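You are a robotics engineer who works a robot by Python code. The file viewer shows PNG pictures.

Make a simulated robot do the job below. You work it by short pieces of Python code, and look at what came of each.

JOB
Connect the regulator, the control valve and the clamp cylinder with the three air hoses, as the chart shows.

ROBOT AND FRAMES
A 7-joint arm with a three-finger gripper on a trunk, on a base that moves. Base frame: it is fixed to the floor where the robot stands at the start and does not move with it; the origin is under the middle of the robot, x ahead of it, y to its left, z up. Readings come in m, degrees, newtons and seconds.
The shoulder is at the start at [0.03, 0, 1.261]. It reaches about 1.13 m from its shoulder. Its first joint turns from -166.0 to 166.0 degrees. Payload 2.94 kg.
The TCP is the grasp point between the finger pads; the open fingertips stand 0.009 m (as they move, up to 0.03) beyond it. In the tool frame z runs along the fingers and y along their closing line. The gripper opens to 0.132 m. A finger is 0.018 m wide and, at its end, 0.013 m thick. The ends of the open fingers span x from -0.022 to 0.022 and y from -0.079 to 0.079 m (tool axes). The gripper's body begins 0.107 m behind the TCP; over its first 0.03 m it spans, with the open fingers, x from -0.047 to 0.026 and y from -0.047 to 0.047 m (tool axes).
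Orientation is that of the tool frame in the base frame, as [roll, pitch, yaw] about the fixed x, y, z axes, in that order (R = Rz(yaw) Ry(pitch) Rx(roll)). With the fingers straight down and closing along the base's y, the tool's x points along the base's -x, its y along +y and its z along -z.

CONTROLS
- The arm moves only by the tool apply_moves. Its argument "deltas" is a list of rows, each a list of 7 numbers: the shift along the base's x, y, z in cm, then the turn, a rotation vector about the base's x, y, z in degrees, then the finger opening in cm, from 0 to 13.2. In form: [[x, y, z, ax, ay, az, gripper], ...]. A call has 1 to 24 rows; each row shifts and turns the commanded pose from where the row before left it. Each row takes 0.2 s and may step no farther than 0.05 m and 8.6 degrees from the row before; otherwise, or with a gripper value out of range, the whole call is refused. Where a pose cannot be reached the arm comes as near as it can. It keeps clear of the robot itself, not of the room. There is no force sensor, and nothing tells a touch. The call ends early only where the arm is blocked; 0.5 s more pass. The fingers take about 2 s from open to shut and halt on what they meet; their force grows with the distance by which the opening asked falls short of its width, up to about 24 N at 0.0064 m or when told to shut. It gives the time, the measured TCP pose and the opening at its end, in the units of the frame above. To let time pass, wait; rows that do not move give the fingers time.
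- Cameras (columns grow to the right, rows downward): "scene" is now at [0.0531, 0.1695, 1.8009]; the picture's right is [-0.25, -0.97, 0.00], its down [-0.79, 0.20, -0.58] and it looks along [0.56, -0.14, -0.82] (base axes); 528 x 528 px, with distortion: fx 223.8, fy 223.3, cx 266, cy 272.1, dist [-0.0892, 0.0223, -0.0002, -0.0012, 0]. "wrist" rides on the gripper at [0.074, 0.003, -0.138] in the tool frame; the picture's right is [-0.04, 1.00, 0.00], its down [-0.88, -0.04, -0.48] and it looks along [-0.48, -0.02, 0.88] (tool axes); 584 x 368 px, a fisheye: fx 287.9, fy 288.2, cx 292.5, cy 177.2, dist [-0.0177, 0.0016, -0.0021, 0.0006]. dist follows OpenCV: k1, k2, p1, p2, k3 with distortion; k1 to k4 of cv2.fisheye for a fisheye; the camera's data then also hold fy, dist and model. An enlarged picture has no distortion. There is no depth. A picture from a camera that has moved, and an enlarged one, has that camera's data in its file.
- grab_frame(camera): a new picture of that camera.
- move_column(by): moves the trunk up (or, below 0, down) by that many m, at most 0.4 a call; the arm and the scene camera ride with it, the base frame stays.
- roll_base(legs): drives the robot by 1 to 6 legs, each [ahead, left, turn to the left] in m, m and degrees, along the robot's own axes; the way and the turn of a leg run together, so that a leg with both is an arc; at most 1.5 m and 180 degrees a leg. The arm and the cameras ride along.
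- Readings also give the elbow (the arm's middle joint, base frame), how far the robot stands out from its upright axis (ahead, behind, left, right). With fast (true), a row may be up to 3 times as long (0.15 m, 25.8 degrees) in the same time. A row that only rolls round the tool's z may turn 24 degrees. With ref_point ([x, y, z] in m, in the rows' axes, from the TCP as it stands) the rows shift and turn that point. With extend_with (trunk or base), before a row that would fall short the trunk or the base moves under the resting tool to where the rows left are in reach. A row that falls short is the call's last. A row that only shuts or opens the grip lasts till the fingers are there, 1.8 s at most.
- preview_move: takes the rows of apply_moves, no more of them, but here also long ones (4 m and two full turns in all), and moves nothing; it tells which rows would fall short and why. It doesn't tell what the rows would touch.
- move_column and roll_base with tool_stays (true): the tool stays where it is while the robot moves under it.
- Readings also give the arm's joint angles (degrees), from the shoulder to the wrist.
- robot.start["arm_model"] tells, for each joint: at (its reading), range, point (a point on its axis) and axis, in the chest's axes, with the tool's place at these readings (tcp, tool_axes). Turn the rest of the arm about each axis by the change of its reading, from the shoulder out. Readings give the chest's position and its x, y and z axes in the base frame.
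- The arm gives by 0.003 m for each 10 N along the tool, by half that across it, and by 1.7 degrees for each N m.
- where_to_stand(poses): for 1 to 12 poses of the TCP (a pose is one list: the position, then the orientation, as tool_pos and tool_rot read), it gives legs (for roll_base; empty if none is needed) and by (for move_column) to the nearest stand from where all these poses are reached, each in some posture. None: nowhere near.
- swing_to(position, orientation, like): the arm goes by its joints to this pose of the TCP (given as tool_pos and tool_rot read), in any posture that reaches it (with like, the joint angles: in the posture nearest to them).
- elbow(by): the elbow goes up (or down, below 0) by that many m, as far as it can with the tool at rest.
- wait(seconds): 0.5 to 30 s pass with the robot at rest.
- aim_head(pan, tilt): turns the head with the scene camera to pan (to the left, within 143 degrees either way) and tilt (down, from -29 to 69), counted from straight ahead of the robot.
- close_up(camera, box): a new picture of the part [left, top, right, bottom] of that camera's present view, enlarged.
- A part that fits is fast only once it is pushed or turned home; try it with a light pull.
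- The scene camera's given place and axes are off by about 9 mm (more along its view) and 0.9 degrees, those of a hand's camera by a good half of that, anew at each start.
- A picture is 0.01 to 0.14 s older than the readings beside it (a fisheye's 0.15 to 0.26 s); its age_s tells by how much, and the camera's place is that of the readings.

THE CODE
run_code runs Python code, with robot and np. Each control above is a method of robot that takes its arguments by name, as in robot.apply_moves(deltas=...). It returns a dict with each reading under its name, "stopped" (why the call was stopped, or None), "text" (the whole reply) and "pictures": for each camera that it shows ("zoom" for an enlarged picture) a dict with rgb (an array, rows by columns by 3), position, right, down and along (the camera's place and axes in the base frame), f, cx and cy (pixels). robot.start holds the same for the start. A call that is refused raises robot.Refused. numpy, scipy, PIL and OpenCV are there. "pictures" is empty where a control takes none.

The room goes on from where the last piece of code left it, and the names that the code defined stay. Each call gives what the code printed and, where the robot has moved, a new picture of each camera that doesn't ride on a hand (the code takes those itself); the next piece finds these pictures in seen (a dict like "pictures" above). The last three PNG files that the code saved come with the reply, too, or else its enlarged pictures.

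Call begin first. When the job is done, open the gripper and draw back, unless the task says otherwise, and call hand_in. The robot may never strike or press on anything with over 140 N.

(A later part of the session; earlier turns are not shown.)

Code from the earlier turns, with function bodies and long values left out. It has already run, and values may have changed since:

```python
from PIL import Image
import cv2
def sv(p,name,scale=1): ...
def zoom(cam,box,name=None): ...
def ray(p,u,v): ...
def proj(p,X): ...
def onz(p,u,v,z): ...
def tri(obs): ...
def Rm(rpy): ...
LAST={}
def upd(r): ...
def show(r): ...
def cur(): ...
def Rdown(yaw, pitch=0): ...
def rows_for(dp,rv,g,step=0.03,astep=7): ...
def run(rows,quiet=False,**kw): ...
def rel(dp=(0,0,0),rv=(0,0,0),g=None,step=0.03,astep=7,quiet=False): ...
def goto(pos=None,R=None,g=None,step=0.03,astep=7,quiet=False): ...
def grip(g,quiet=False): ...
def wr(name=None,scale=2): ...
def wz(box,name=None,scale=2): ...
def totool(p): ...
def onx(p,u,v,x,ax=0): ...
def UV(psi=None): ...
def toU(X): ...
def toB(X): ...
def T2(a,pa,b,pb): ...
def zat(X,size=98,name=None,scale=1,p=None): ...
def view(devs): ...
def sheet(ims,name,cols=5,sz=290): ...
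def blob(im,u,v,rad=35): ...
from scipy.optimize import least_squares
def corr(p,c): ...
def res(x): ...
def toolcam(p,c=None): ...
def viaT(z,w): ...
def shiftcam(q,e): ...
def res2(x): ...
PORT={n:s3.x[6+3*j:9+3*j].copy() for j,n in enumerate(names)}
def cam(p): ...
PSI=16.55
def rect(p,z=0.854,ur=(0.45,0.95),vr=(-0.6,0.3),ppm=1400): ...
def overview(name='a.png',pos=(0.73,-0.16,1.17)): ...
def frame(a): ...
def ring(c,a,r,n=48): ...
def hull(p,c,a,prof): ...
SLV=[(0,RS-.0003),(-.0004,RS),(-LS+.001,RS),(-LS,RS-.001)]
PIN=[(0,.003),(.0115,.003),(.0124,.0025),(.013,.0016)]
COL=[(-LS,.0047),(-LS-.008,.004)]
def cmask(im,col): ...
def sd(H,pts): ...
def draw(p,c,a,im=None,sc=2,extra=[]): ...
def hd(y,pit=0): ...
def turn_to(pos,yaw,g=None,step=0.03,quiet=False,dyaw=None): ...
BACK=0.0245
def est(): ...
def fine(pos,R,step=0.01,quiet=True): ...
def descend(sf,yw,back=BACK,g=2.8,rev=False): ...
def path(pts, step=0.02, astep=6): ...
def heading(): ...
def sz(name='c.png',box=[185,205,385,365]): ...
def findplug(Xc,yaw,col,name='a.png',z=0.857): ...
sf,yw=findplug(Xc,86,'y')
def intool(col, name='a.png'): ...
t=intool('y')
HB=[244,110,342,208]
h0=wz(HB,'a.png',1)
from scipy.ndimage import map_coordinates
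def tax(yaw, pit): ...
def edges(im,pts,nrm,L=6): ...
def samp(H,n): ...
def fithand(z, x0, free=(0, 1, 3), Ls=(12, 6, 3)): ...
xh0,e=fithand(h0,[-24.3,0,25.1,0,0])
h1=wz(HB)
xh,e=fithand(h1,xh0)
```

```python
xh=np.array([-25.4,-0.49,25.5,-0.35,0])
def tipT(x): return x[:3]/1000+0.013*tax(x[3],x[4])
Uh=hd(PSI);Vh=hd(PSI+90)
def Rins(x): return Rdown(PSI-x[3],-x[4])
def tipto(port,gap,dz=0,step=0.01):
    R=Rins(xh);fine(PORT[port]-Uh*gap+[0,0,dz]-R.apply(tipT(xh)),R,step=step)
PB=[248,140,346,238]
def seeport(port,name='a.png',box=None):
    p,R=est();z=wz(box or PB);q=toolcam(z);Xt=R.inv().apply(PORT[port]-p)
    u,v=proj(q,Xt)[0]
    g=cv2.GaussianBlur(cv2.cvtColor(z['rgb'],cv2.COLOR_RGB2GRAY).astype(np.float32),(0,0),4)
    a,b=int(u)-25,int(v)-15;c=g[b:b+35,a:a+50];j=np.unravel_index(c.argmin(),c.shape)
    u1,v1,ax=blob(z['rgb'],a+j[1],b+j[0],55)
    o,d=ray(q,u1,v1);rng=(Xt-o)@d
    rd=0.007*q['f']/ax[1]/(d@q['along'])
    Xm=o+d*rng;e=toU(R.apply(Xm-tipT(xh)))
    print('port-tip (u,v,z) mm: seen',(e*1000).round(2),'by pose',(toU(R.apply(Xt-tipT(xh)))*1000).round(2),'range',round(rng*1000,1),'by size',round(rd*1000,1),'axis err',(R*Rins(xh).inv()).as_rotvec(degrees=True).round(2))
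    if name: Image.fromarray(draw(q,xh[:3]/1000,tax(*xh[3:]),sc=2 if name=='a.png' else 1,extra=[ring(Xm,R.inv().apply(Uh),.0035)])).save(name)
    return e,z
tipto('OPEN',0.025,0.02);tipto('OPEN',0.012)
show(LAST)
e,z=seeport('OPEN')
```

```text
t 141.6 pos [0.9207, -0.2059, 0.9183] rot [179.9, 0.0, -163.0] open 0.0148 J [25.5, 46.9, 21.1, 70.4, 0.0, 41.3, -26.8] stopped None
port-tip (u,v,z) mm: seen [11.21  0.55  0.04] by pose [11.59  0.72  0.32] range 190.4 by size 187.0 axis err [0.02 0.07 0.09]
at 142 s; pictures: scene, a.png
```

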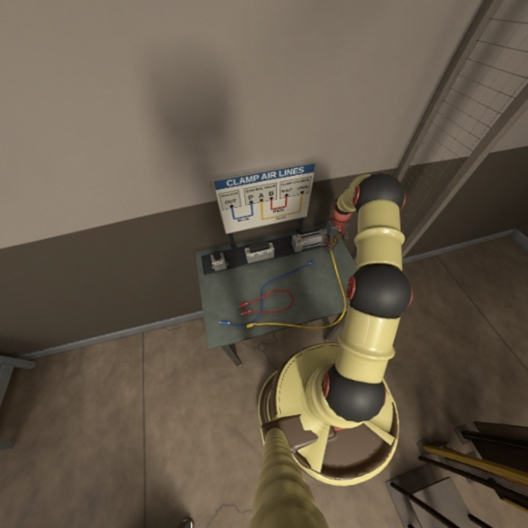

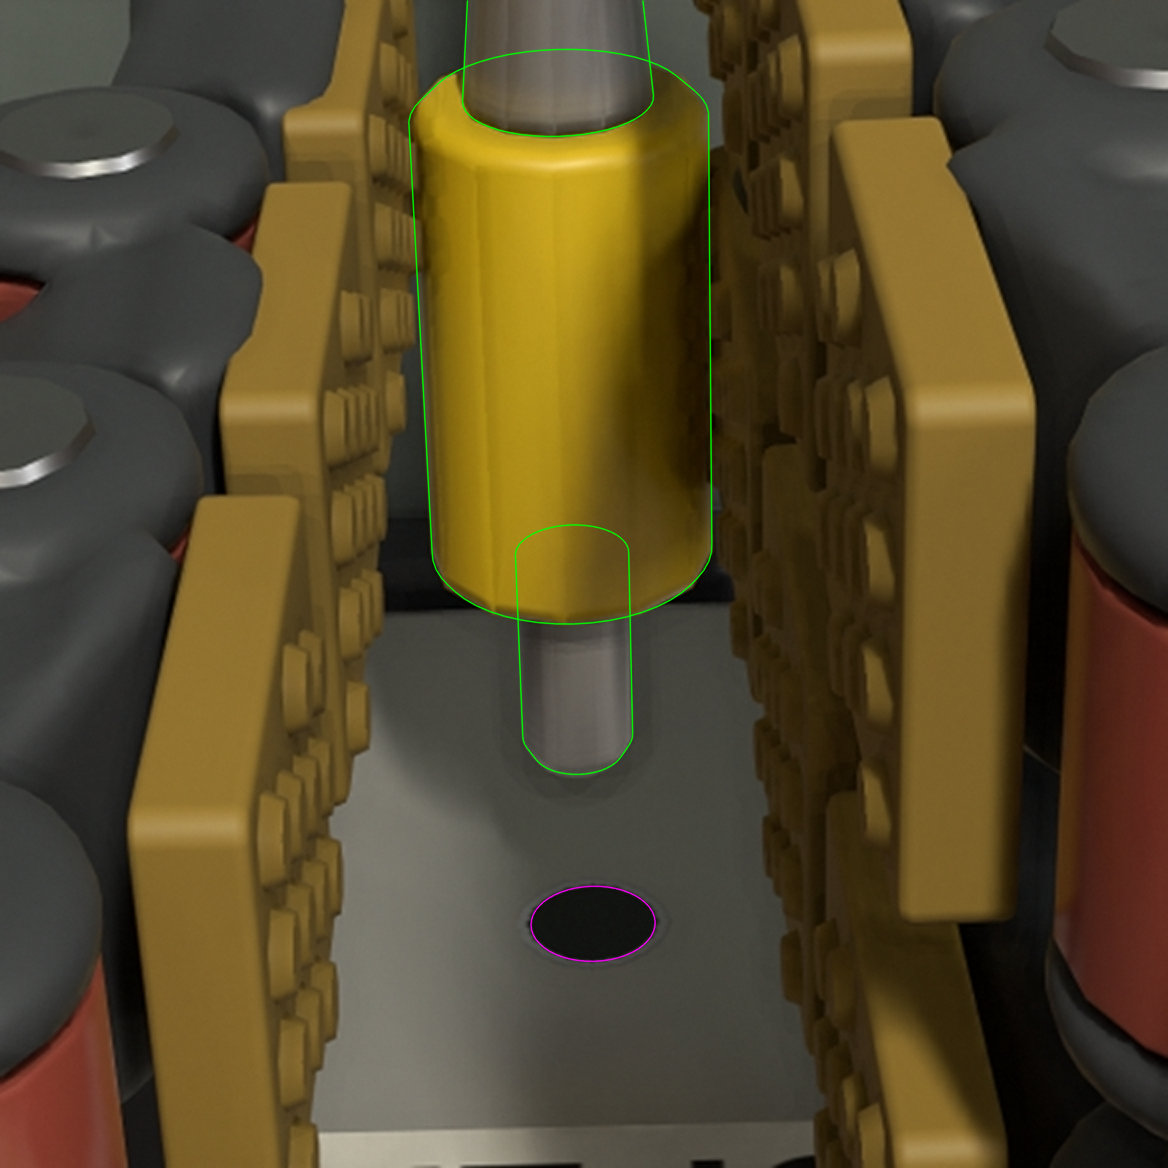

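```python
def relU(du=0,dv=0,dz=0,step=0.002,quiet=True): return rel(toB([du,dv,dz]),step=step,quiet=quiet)
relU(e[0]-0.006,e[1],e[2])
e,z=seeport('OPEN','b.png')
ims=[]
def strip(ims,name='a.png'):
    Image.fromarray(np.hstack([i[:,150:440] for i in ims])).save(name)
def state(port):
    p,R=est();return (toU(PORT[port]-p-R.apply(tipT(xh)))*1000).round(1)
relU(e[0]-0.002,e[1],e[2]);ims.append(wz(PB)['rgb']);print(state('OPEN'))
for d in(0.002,0.002,0.002):
    relU(d);ims.append(wz(PB)['rgb']);print(state('OPEN'),LAST['tool_rot'])
strip(ims)
```

```text
port-tip (u,v,z) mm: seen [ 7.37 -0.48 -0.3 ] by pose [ 6.07 -1.02 -1.23] range 188.4 by size 185.8 axis err [0.04 0.07 0.09]
[ 1.6 -0.1  0.3]
[ 1.5 -0.4  0.6] [-180.0, -0.3, -163.0]
[ 1.4 -0.6  0.7] [179.9, -0.4, -163.0]
[0.4 0.1 2. ] [180.0, -0.8, -163.1]
at 145 s; pictures: scene, b.png, a.png
```

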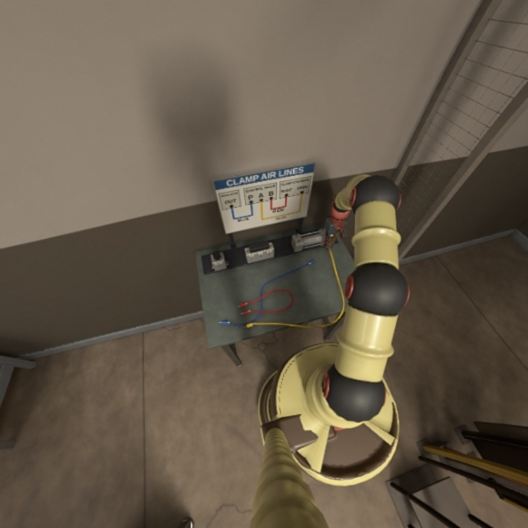

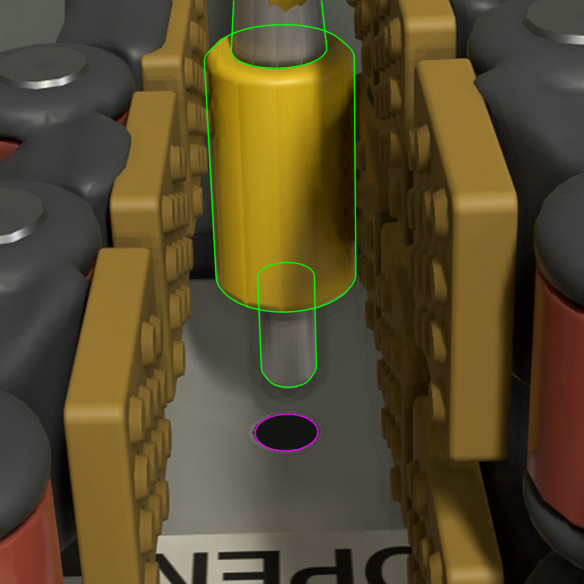

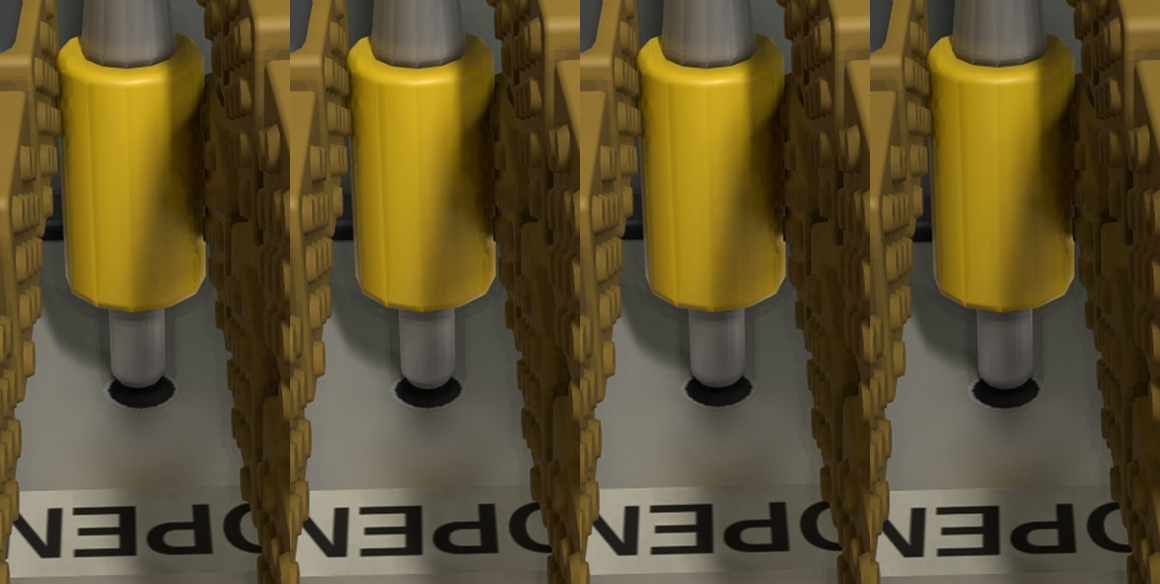

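```python
z=wz(PB);q=toolcam(z);p,R=est()
print(proj(q,tipT(xh)))
o,d=ray(q,1005-870+150,389.5);n=R.inv().apply(Uh);X=o+d*((tipT(xh)-o)@n)/(d@n)
print('miss',toU(R.apply(X-tipT(xh)))*1000)
relU(-0.012)
e,z=seeport('OPEN','b.png')
h1=wz(HB);print(fithand(h1,xh))
```

```text
[[288.6954 378.3192]]
miss [-0.     -0.4341  2.1822]
port-tip (u,v,z) mm: seen [ 6.63 -0.07 -0.45] by pose [ 6.81  0.32 -0.32] range 188.1 by size 185.0 axis err [-0.08  0.16  0.11]
(array([-25.7025,  -0.8048,  25.5   ,  -1.1961,   0.    ]), np.float64(0.4721193378929094))
at 147 s; pictures: scene, b.png
```

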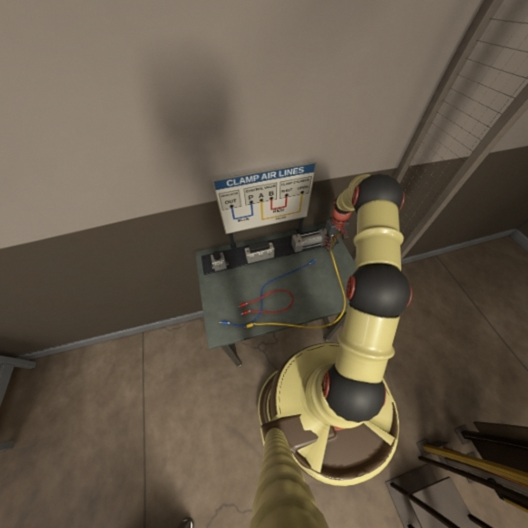

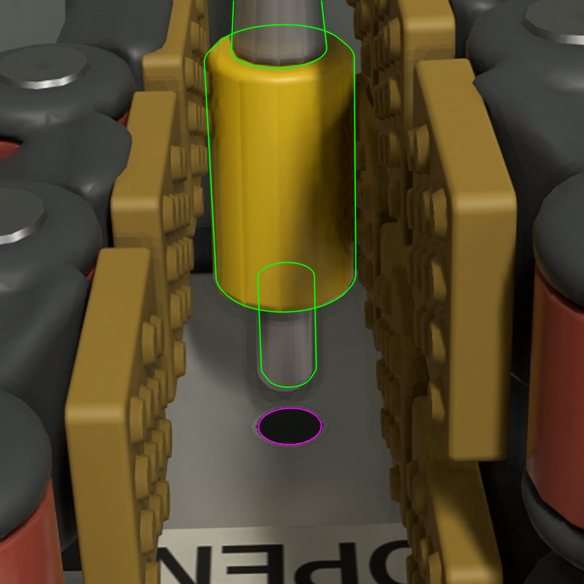

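```python
def seeport(port,name='a.png',box=None,off=0.0):
    p,R=est();z=wz(box or PB);q=toolcam(z);Xt=R.inv().apply(PORT[port]-p)
    u,v=proj(q,Xt)[0]
    g=cv2.GaussianBlur(cv2.cvtColor(z['rgb'],cv2.COLOR_RGB2GRAY).astype(np.float32),(0,0),4)
    a,b=int(u)-25,int(v)-15;c=g[b:b+35,a:a+50];j=np.unravel_index(c.argmin(),c.shape)
    u1,v1,ax=blob(z['rgb'],a+j[1],b+j[0],55)
    o,d=ray(q,u1,v1);rng=(Xt-o)@d
    rd=0.007*q['f']/ax[1]/(d@q['along'])
    Xm=o+d*(rd+off);e=toU(R.apply(Xm-tipT(xh)))
    print('port-tip mm: by size',(e*1000).round(2),'by pose range',(toU(R.apply(o+d*rng-tipT(xh)))*1000).round(2),'range',round(rng*1000,1),round(rd*1000,1),'axis err',(R*Rins(xh).inv()).as_rotvec(degrees=True).round(2))
    if name: Image.fromarray(draw(q,xh[:3]/1000,tax(*xh[3:]),sc=2 if name=='a.png' else 1,extra=[ring(Xm,R.inv().apply(Uh),.0035)])).save(name)
    return e,z
xh=fithand(h1,xh)[0]
e,z=seeport('OPEN',None)
relU(e[0]-0.005,e[1],e[2])
e,z=seeport('OPEN','b.png')
ims=[]
relU(e[0]-0.001,e[1],e[2]);ims.append(wz(PB)['rgb']);print(state('OPEN'))
for d in(0.002,0.002,0.002):
    relU(d);ims.append(wz(PB)['rgb']);print(state('OPEN'),LAST['tool_rot'])
strip(ims)
```

```text
port-tip mm: by size [4.56 0.44 2.04] by pose range [ 6.33  0.44 -0.45] range 188.1 185.0 axis err [-0.09  0.16 -0.73]
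port-tip mm: by size [5.97 0.44 0.12] by pose range [ 6.77  0.44 -1.  ] range 188.8 187.4 axis err [-0.07  0.27 -0.75]
[ 2.2 -0.9 -0.5]
[ 0.8 -1.  -0.9] [180.0, -0.2, -163.0]
[-1.1  0.  -0.9] [179.9, -0.2, -163.1]
[-1.1 -0.5 -0. ] [-179.9, -0.4, -163.1]
at 151 s; pictures: scene, b.png, a.png
```

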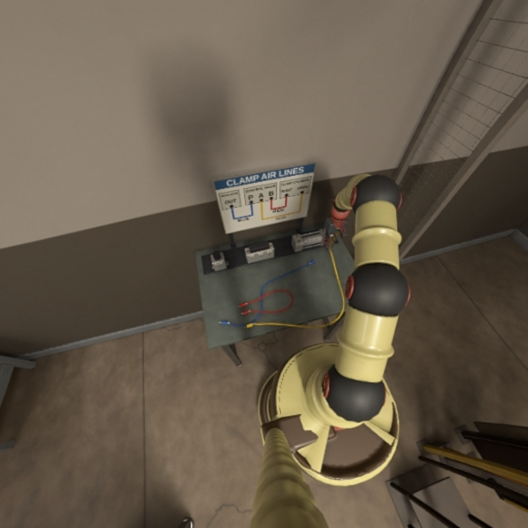

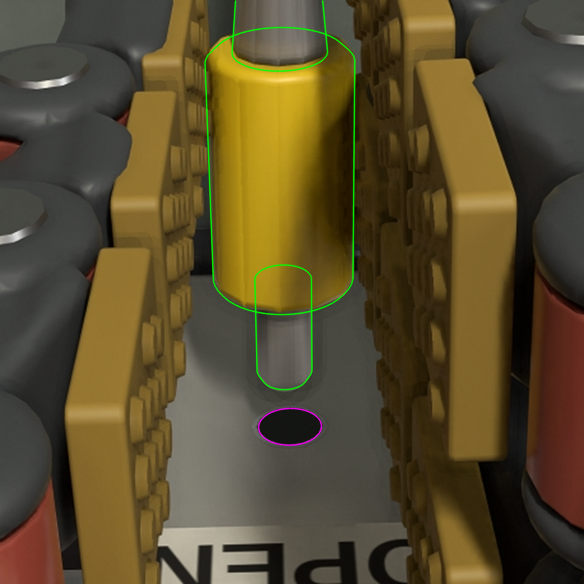

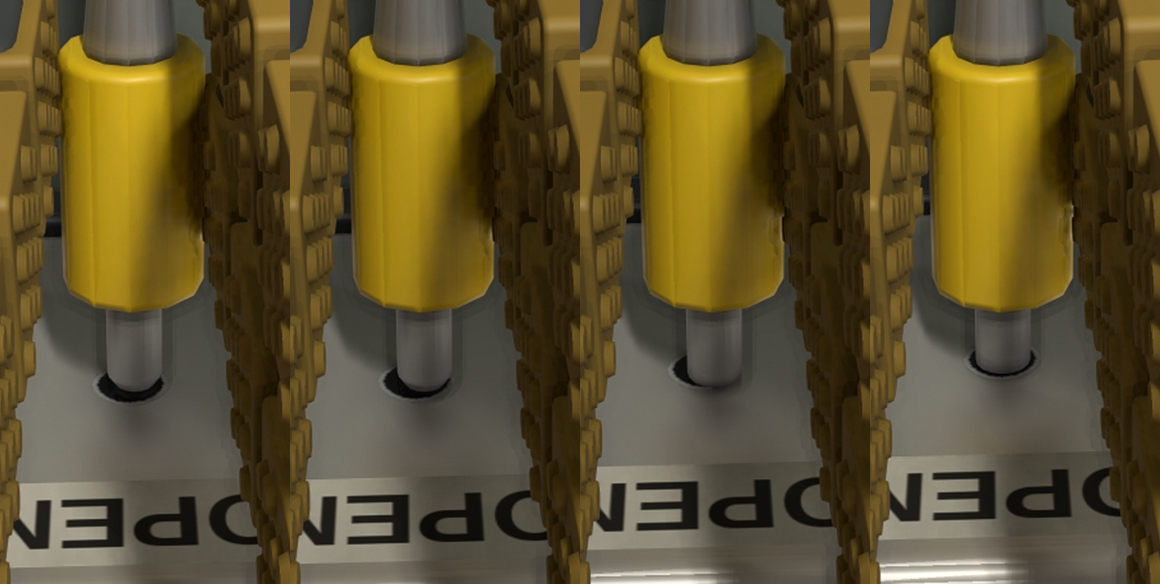

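```python
ims=[]
for d in(0.002,0.002,0.002,0.002):
    relU(d);ims.append(wz(PB)['rgb']);print(state('OPEN'),LAST['tool_rot'])
strip(ims)
```

```text
[-3.2 -1.6 -1. ] [-179.8, -0.5, -163.2]
[-5.6 -0.3 -1.3] [-179.8, -0.5, -163.2]
[-5.9 -0.2 -0.3] [-179.9, -0.6, -163.3]
[-6.7 -0.3 -1. ] [-180.0, -0.8, -163.3]
at 153 s; pictures: scene, a.png
```

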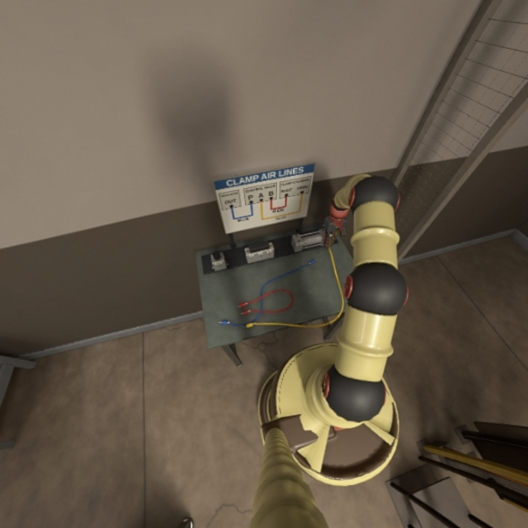

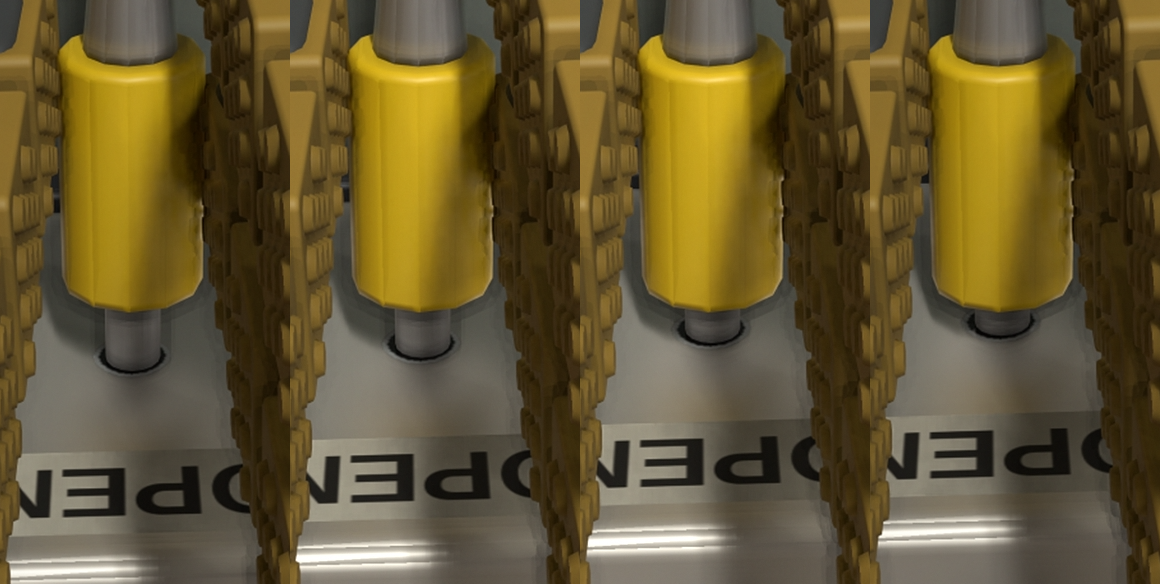

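```python
ims=[]
for d in(0.002,0.002,0.002,0.002):
    relU(d);ims.append(wz(PB)['rgb']);print(state('OPEN'),LAST['tool_rot'],LAST['opening'])
strip(ims)
```

```text
[-7.8 -0.6  1.2] [180.0, -0.8, -163.3] 0.0153
[-7.9 -0.7  1. ] [179.9, -1.1, -163.4] 0.0153
[-12.6  -0.8   0.7] [179.8, -0.7, -163.0] 0.0148
[-13.   -0.4   0.9] [179.8, -1.0, -163.1] 0.0148
at 155 s; pictures: scene, a.png
```

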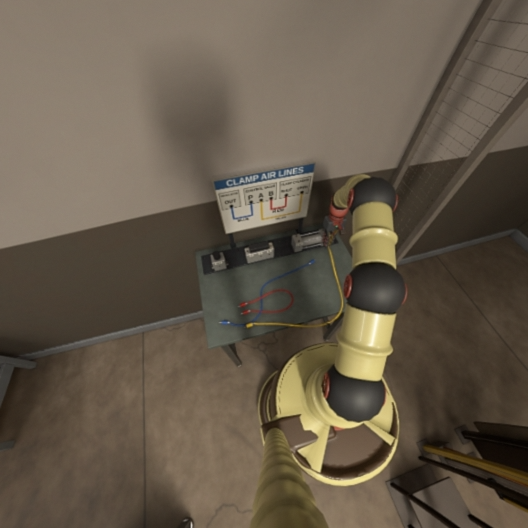

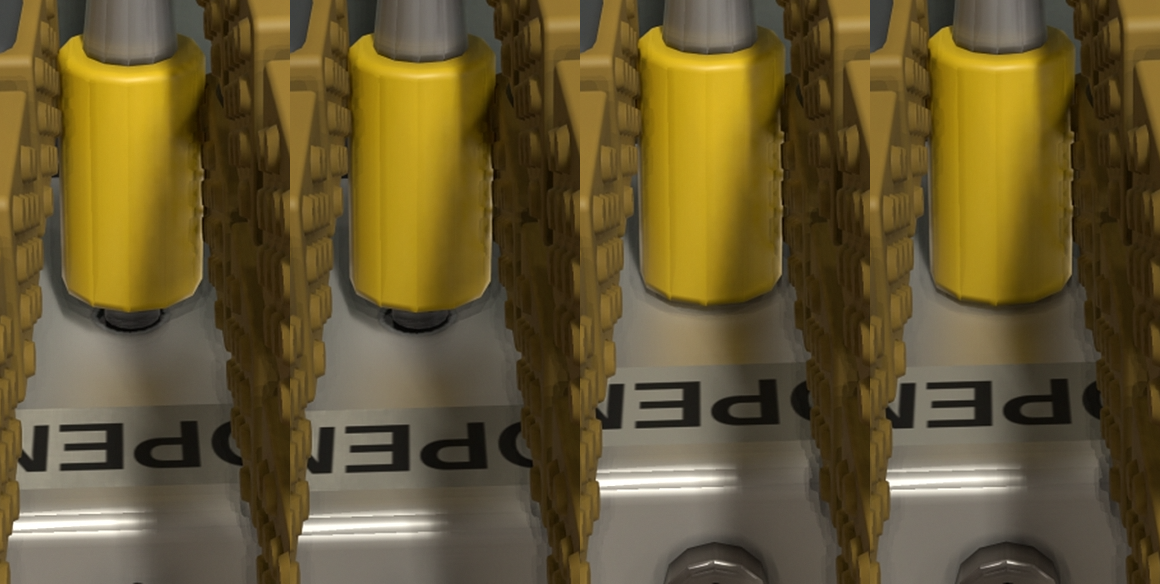

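```python
ims=[]
for d in(-0.004,-0.003,-0.002,-0.002):
    relU(d);ims.append(wz(PB)['rgb']);print(state('OPEN'),LAST['tool_rot'],LAST['opening'])
strip(ims)
```

```text
[-13.   -0.7   0.7] [179.9, -0.6, -163.0] 0.0148
[-13.   -0.9   0.3] [179.9, -0.4, -162.9] 0.0148
[-12.9  -0.5  -2. ] [179.9, 0.1, -162.9] 0.0148
[-12.9  -0.7  -2.2] [-179.9, 0.3, -162.9] 0.0148
at 157 s; pictures: scene, a.png
```

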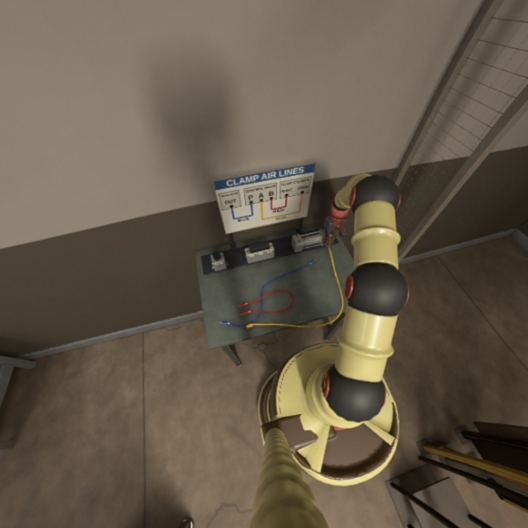

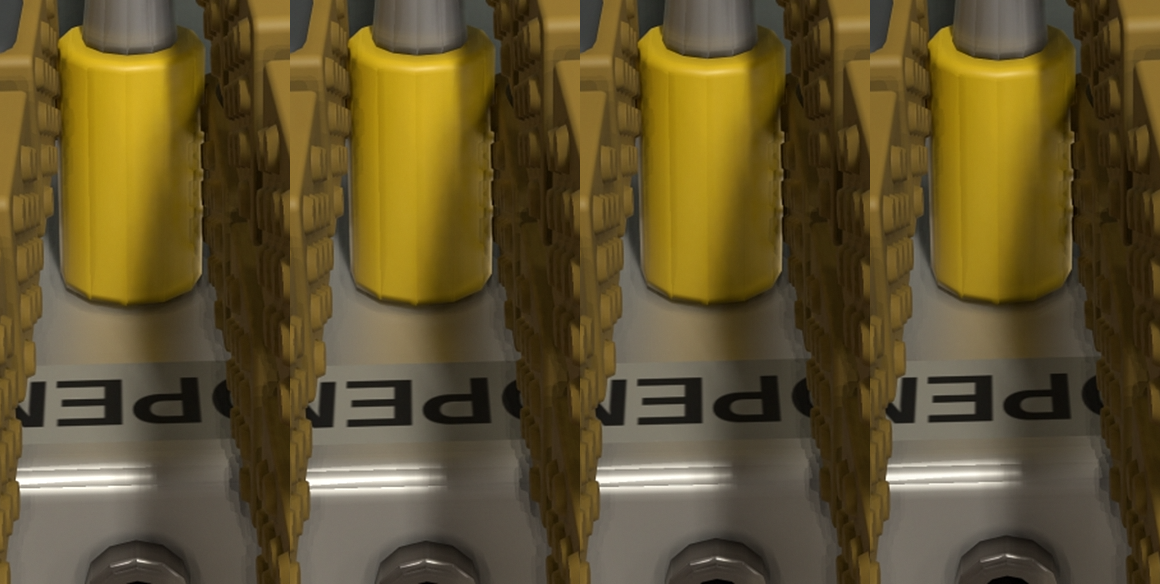

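```python
relU(0.004)
def release():
    grip(2.8,True);relU(-0.006,0,0.003,step=0.004);relU(0,0,0.06,step=0.012,quiet=False)
def inspect(port,name='a.png'):
    # camera almost above the face, to see any gap between sleeve and face
    goto(PORT[port]+toB([0.02,0,0.125]),Rdown(PSI),g=7,quiet=True)
    zz=zat(PORT[port]-Uh*0.012,70,p=cam(wr()));c=cam(zz)
    sv(zz,name,1);return zz
release()
z=inspect('OPEN')
p=overview('b.png',pos=(0.60,-0.18,1.22))
```

```text
t 161.4 pos [0.9372, -0.1987, 0.9832] rot [179.9, 0.0, -163.1] open 0.028 J [24.8, 43.0, 18.7, 69.7, 0.2, 48.3, -26.3] stopped None
at 166 s; pictures: scene, a.png, b.png
```

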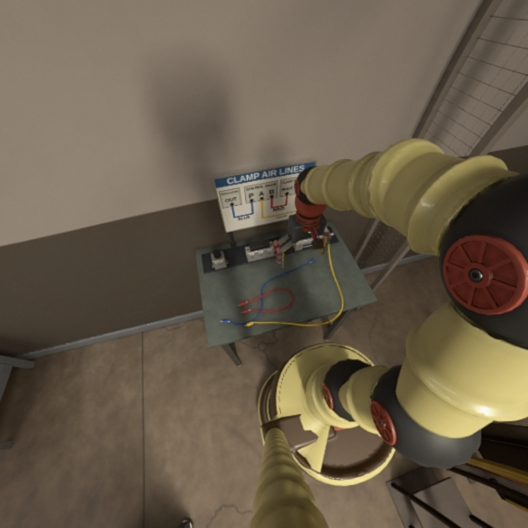

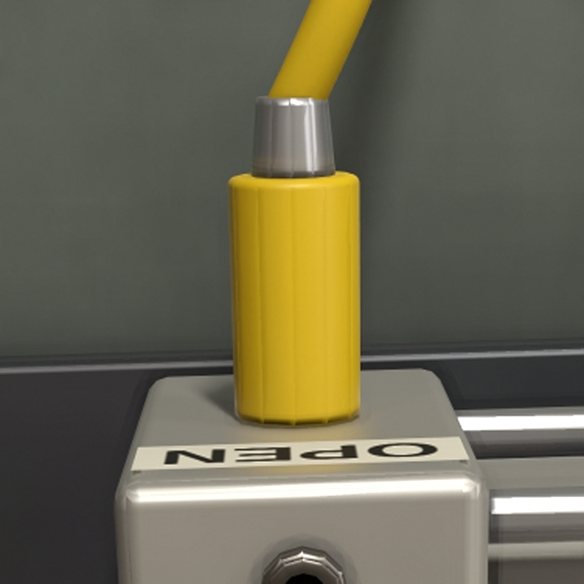

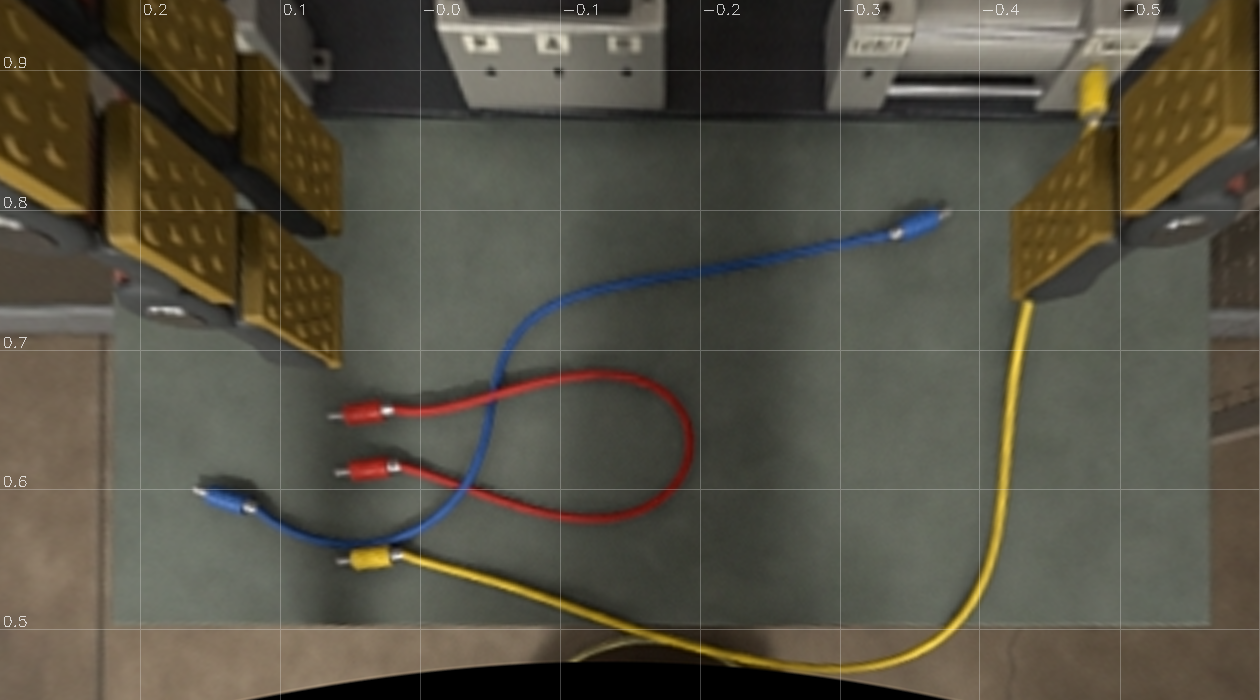

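```python
def hover(u,v,h,col):
    Xc=toB([u,v,0.857]);yaw=h+PSI
    y0=heading()
    goto(Xc+[0,0,0.17],Rdown(PSI+(y0+h)/2),g=4.5,step=0.04,quiet=True)
    turn_to(Xc+[0,0,0.09],yaw,g=4.5)
    return findplug(Xc,yaw,col)
sf,yw=hover(0.79,-0.357,-65,'b')
```

```text
t 169.8 pos [0.8594, -0.1184, 0.9485] rot [179.8, 0.1, 131.2] open 0.0448 J [18.7, 33.1, 27.7, 82.4, 0.1, 36.4, 45.7] stopped None
sleeve front [ 0.8701 -0.1254  0.857 ] [ 0.7984 -0.3681  0.857 ] yaw -51.6 res 0.49 -0.16
at 170 s; pictures: scene, a.png
```

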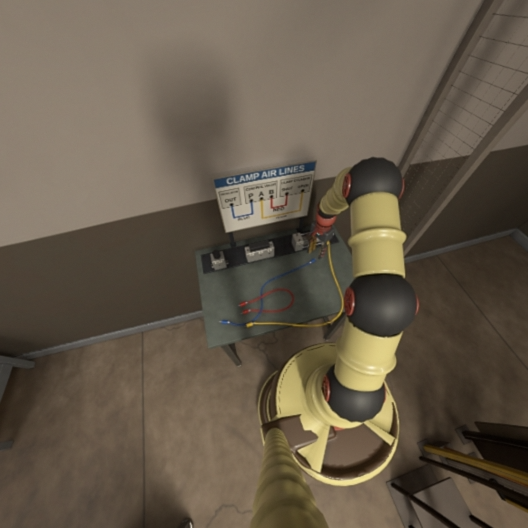

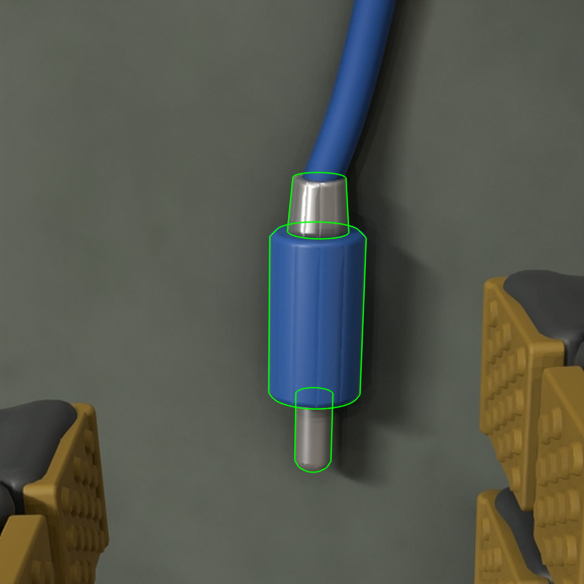

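```python
def take(sf,yw,col):
    global h0,xh,xh0
    descend(sf,yw)
    t=intool(col,None)
    d=np.array([t[0]+BACK,t[1],0])
    if np.linalg.norm(d)>0.005: print('too far off');return
    if np.linalg.norm(d)>0.0008: rel(cur()[1].apply(d),quiet=True)
    grip(1.8,True);grip(0)
    p,R=est();zt=(p[2]-0.857)*1000
    h0=wz(HB);xh0,e=fithand(h0,[-24.8,-0.3,zt,0,0]);print('in hand',xh0,e,'free z',fithand(h0,xh0,(0,1,2,3))[0]);xh=xh0.copy()
    Image.fromarray(draw(toolcam(h0),xh[:3]/1000,tax(*xh[3:]),sc=1)).save('a.png')
take(sf,yw,'b')
```

```text
err mm [-0.6 -0.3  1. ] [ 0.1   0.05 -0.03] 0.0281 [17.6, 38.5, 29.8, 80.0, 0.2, 31.5, 49.5]
sleeve front [ 0.8694 -0.1243  0.857 ] [ 0.798  -0.3668  0.857 ] yaw -51.1 res 1.31 0.9
sleeve front in tool mm [-23.4   0.8  26.2] dyaw 0.5
t 174.9 pos [0.8538, -0.1049, 0.883] rot [179.7, 0.1, 128.4] open 0.015 J [17.5, 38.4, 29.9, 80.1, 0.3, 31.0, 49.5] stopped None
in hand [-24.2879  -0.9523  25.9219  -1.8618   0.    ] 0.33558830055901206 free z [-24.5707  -0.9542  26.4027  -1.8397   0.    ]
at 175 s; pictures: scene, a.png
```

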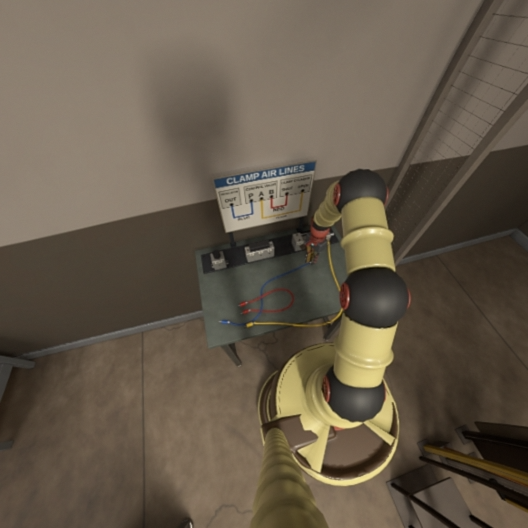

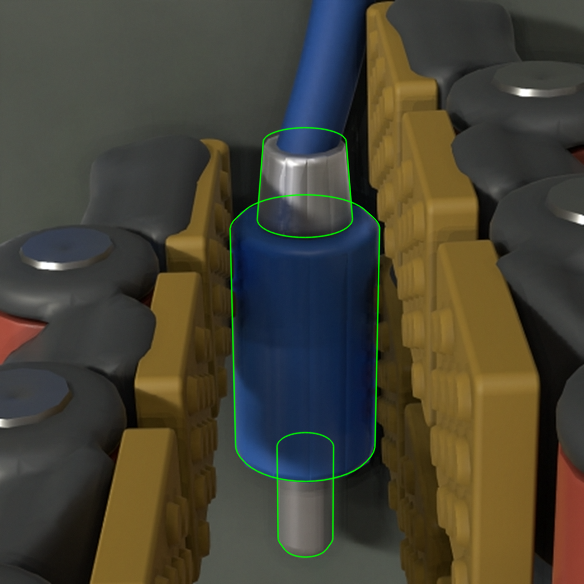

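```python
path.y=heading()
path([(0.79,-0.335,0.92,None),(0.80,-0.27,1.0,-50),(0.82,-0.16,1.04,-25),(0.83,-0.06,1.05,0),(0.82,-0.045,0.99,0),(0.815,-0.05,0.95,0)])
sz('b.png');wr('c.png',1)
h1=wz(HB);xh,e=fithand(h1,xh0);print(xh,e,'free z',fithand(h1,xh,(0,1,2,3))[0])
```

```text
t 181.9 pos [0.7967, 0.184, 0.9507] rot [179.6, 0.0, -163.9] open 0.015 J [-9.8, 32.4, 28.5, 82.0, 0.7, 36.7, 8.8] stopped None
[-24.3875  -1.0415  25.9219  -2.0274   0.    ] 0.3766091601103213 free z [-24.7424  -1.0482  26.5151  -2.0375   0.    ]
at 182 s; pictures: scene, b.png, c.png
```

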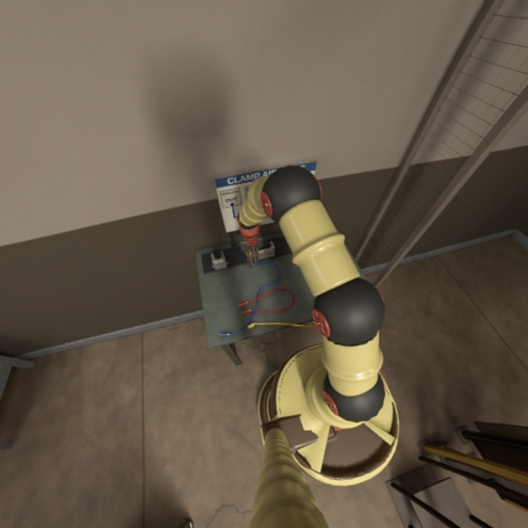

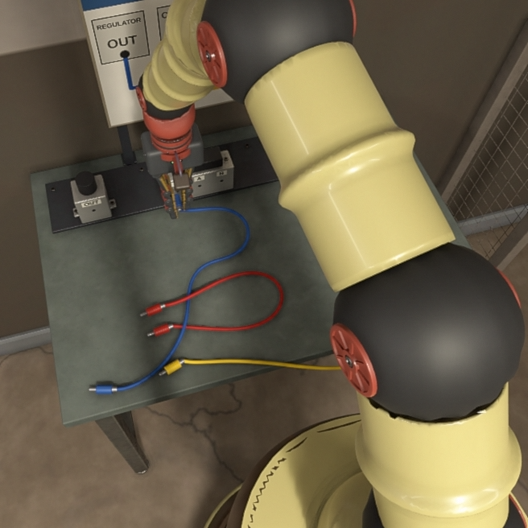

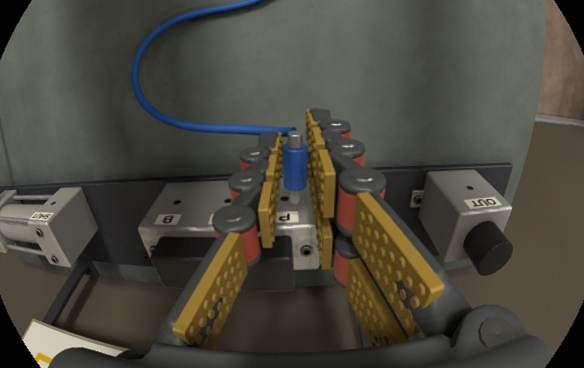

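```python
def smap(name='b.png'):
    z=zoom('scene',[185,205,385,365]);Image.fromarray(rect(corr(z,SCAL),ppm=1200)).save(name);return z
SCAL=np.zeros(6)
z=smap()
```

```text
at 182 s; pictures: b.png
```

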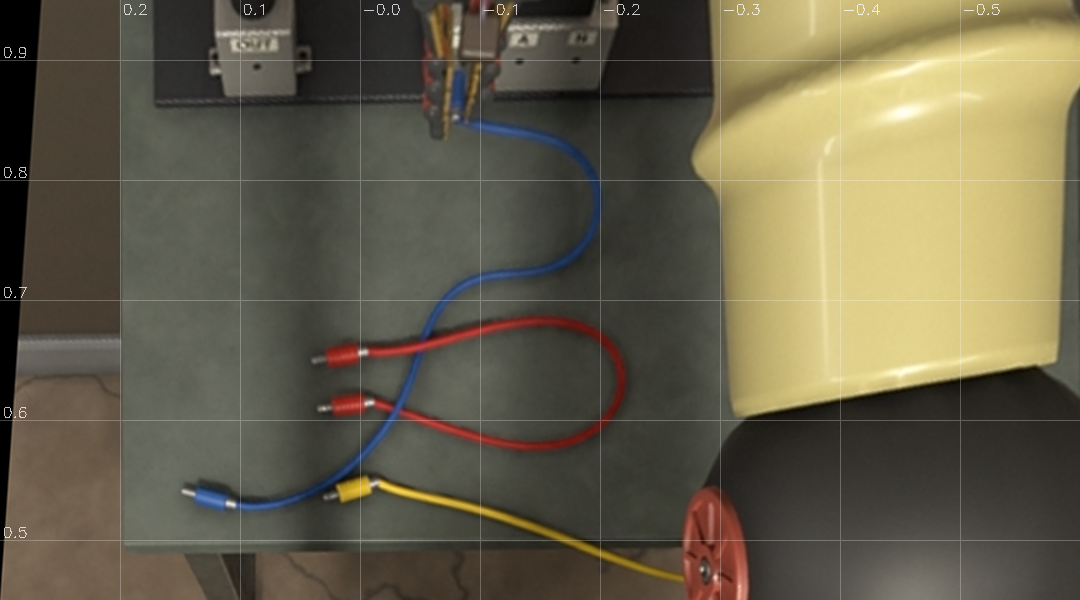

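```python
xh=(xh+fithand(h1,xh,(0,1,2,3))[0])/2
tipto('P',0.014,0.02);tipto('P',0.009,0.001)
e,z=seeport('P','a.png')
z=smap()
```

```text
port-tip mm: by size [8.7  0.41 0.19] by pose range [ 9.64  0.43 -1.1 ] range 190.5 188.9 axis err [ 0.09 -0.15 -0.18]
at 184 s; pictures: scene, a.png, b.png
```

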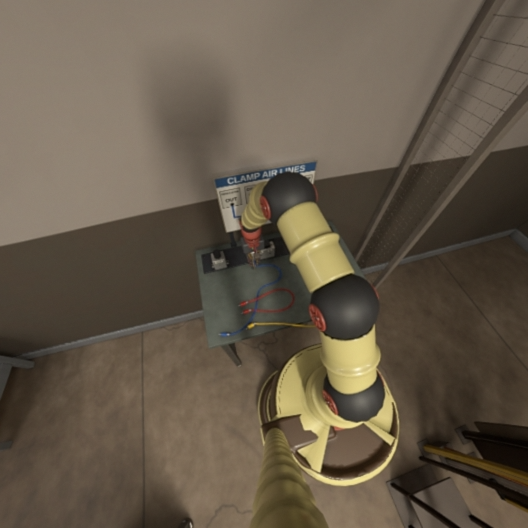

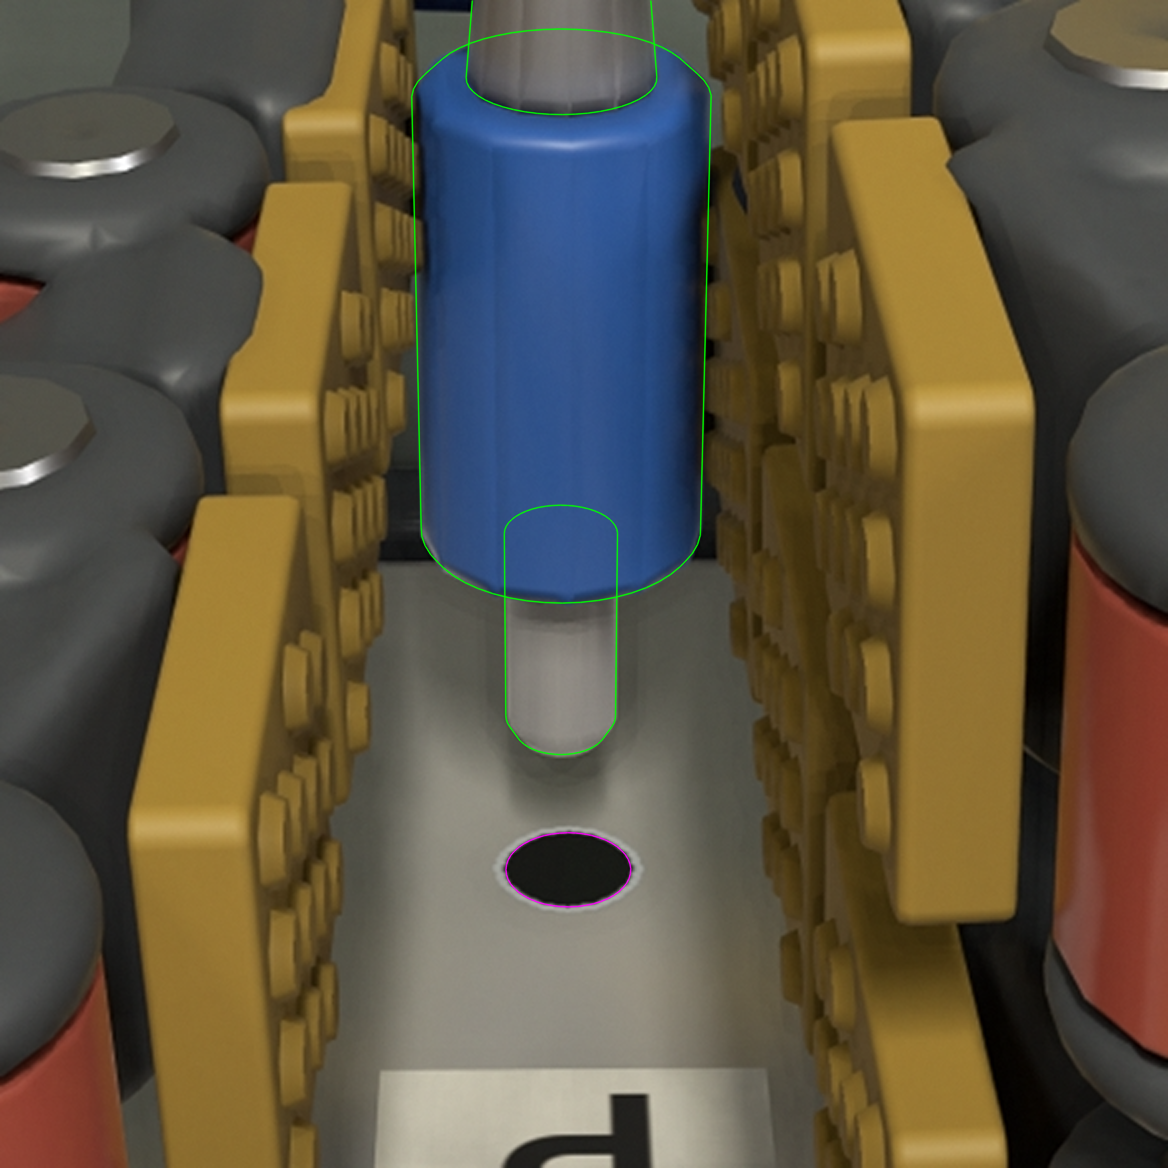

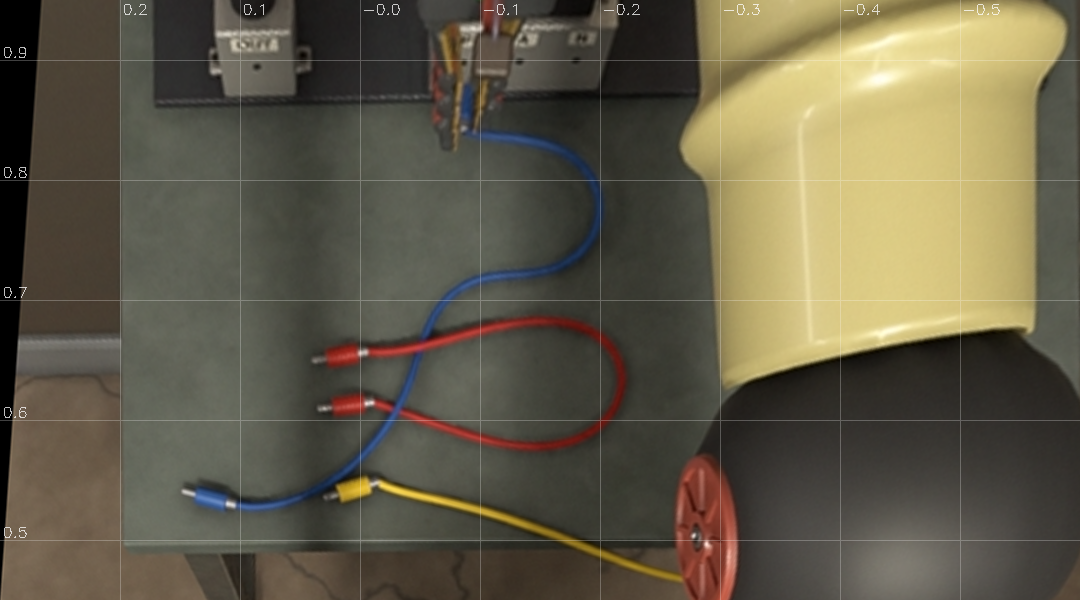

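```python
def steps(port,ds,name='a.png',first=(0,0)):
    ims=[]
    for i,d in enumerate(ds):
        relU(d,*(first if i==0 else (0,0)));ims.append(wz(PB)['rgb']);print(state(port),LAST['tool_rot'],LAST['opening'],LAST['stopped'])
    strip(ims,name)
relU(e[0]-0.0055,e[1]*.6,e[2]*.6)
e,z=seeport('P','b.png')
steps('P',[e[0]-0.001,.002,.002,.002],first=(e[1]*.5,e[2]*.5))
```

```text
port-tip mm: by size [ 6.88  0.42 -1.45] by pose range [ 6.01  0.4  -0.22] range 187.7 189.2 axis err [ 0.08 -0.15 -0.11]
[-0.9  0.5 -0.3] [-180.0, 0.2, -161.5] 0.015 None
[-1.8 -1.1 -0.5] [-180.0, 0.1, -161.5] 0.015 None
[-3.1  0.3 -0.8] [179.9, 0.1, -161.5] 0.015 None
[-4.  -0.  -0.7] [179.9, -0.1, -161.6] 0.015 None
at 187 s; pictures: scene, b.png, a.png
```

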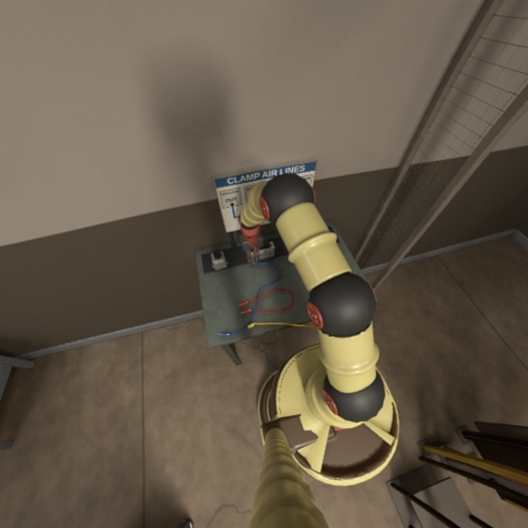

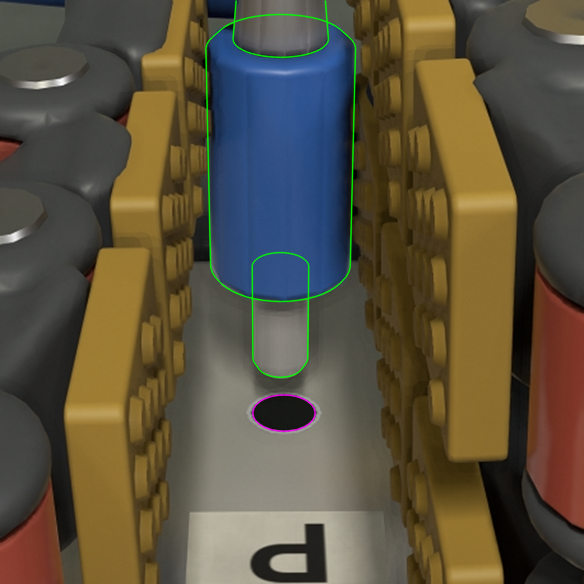

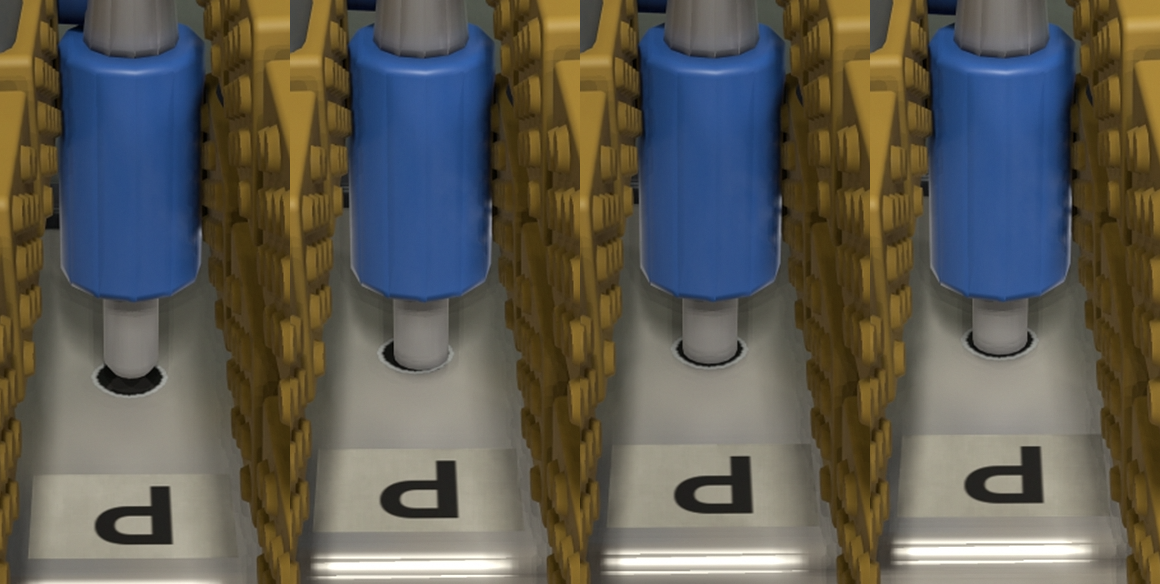

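```python
steps('P',[.003,.003,.002,.002,.002])
```

```text
[-6.8  0.1 -0.3] [179.9, -0.1, -161.6] 0.015 None
[-8.1 -0.3 -0.4] [180.0, -0.2, -161.6] 0.015 None
[-9.8  0.3  0.8] [180.0, -0.6, -161.6] 0.015 None
[-10.1   0.1   1.2] [180.0, -0.8, -161.6] 0.015 None
[-9.4  0.9  2.4] [-180.0, -1.0, -161.5] 0.015 None
at 190 s; pictures: scene, a.png
```

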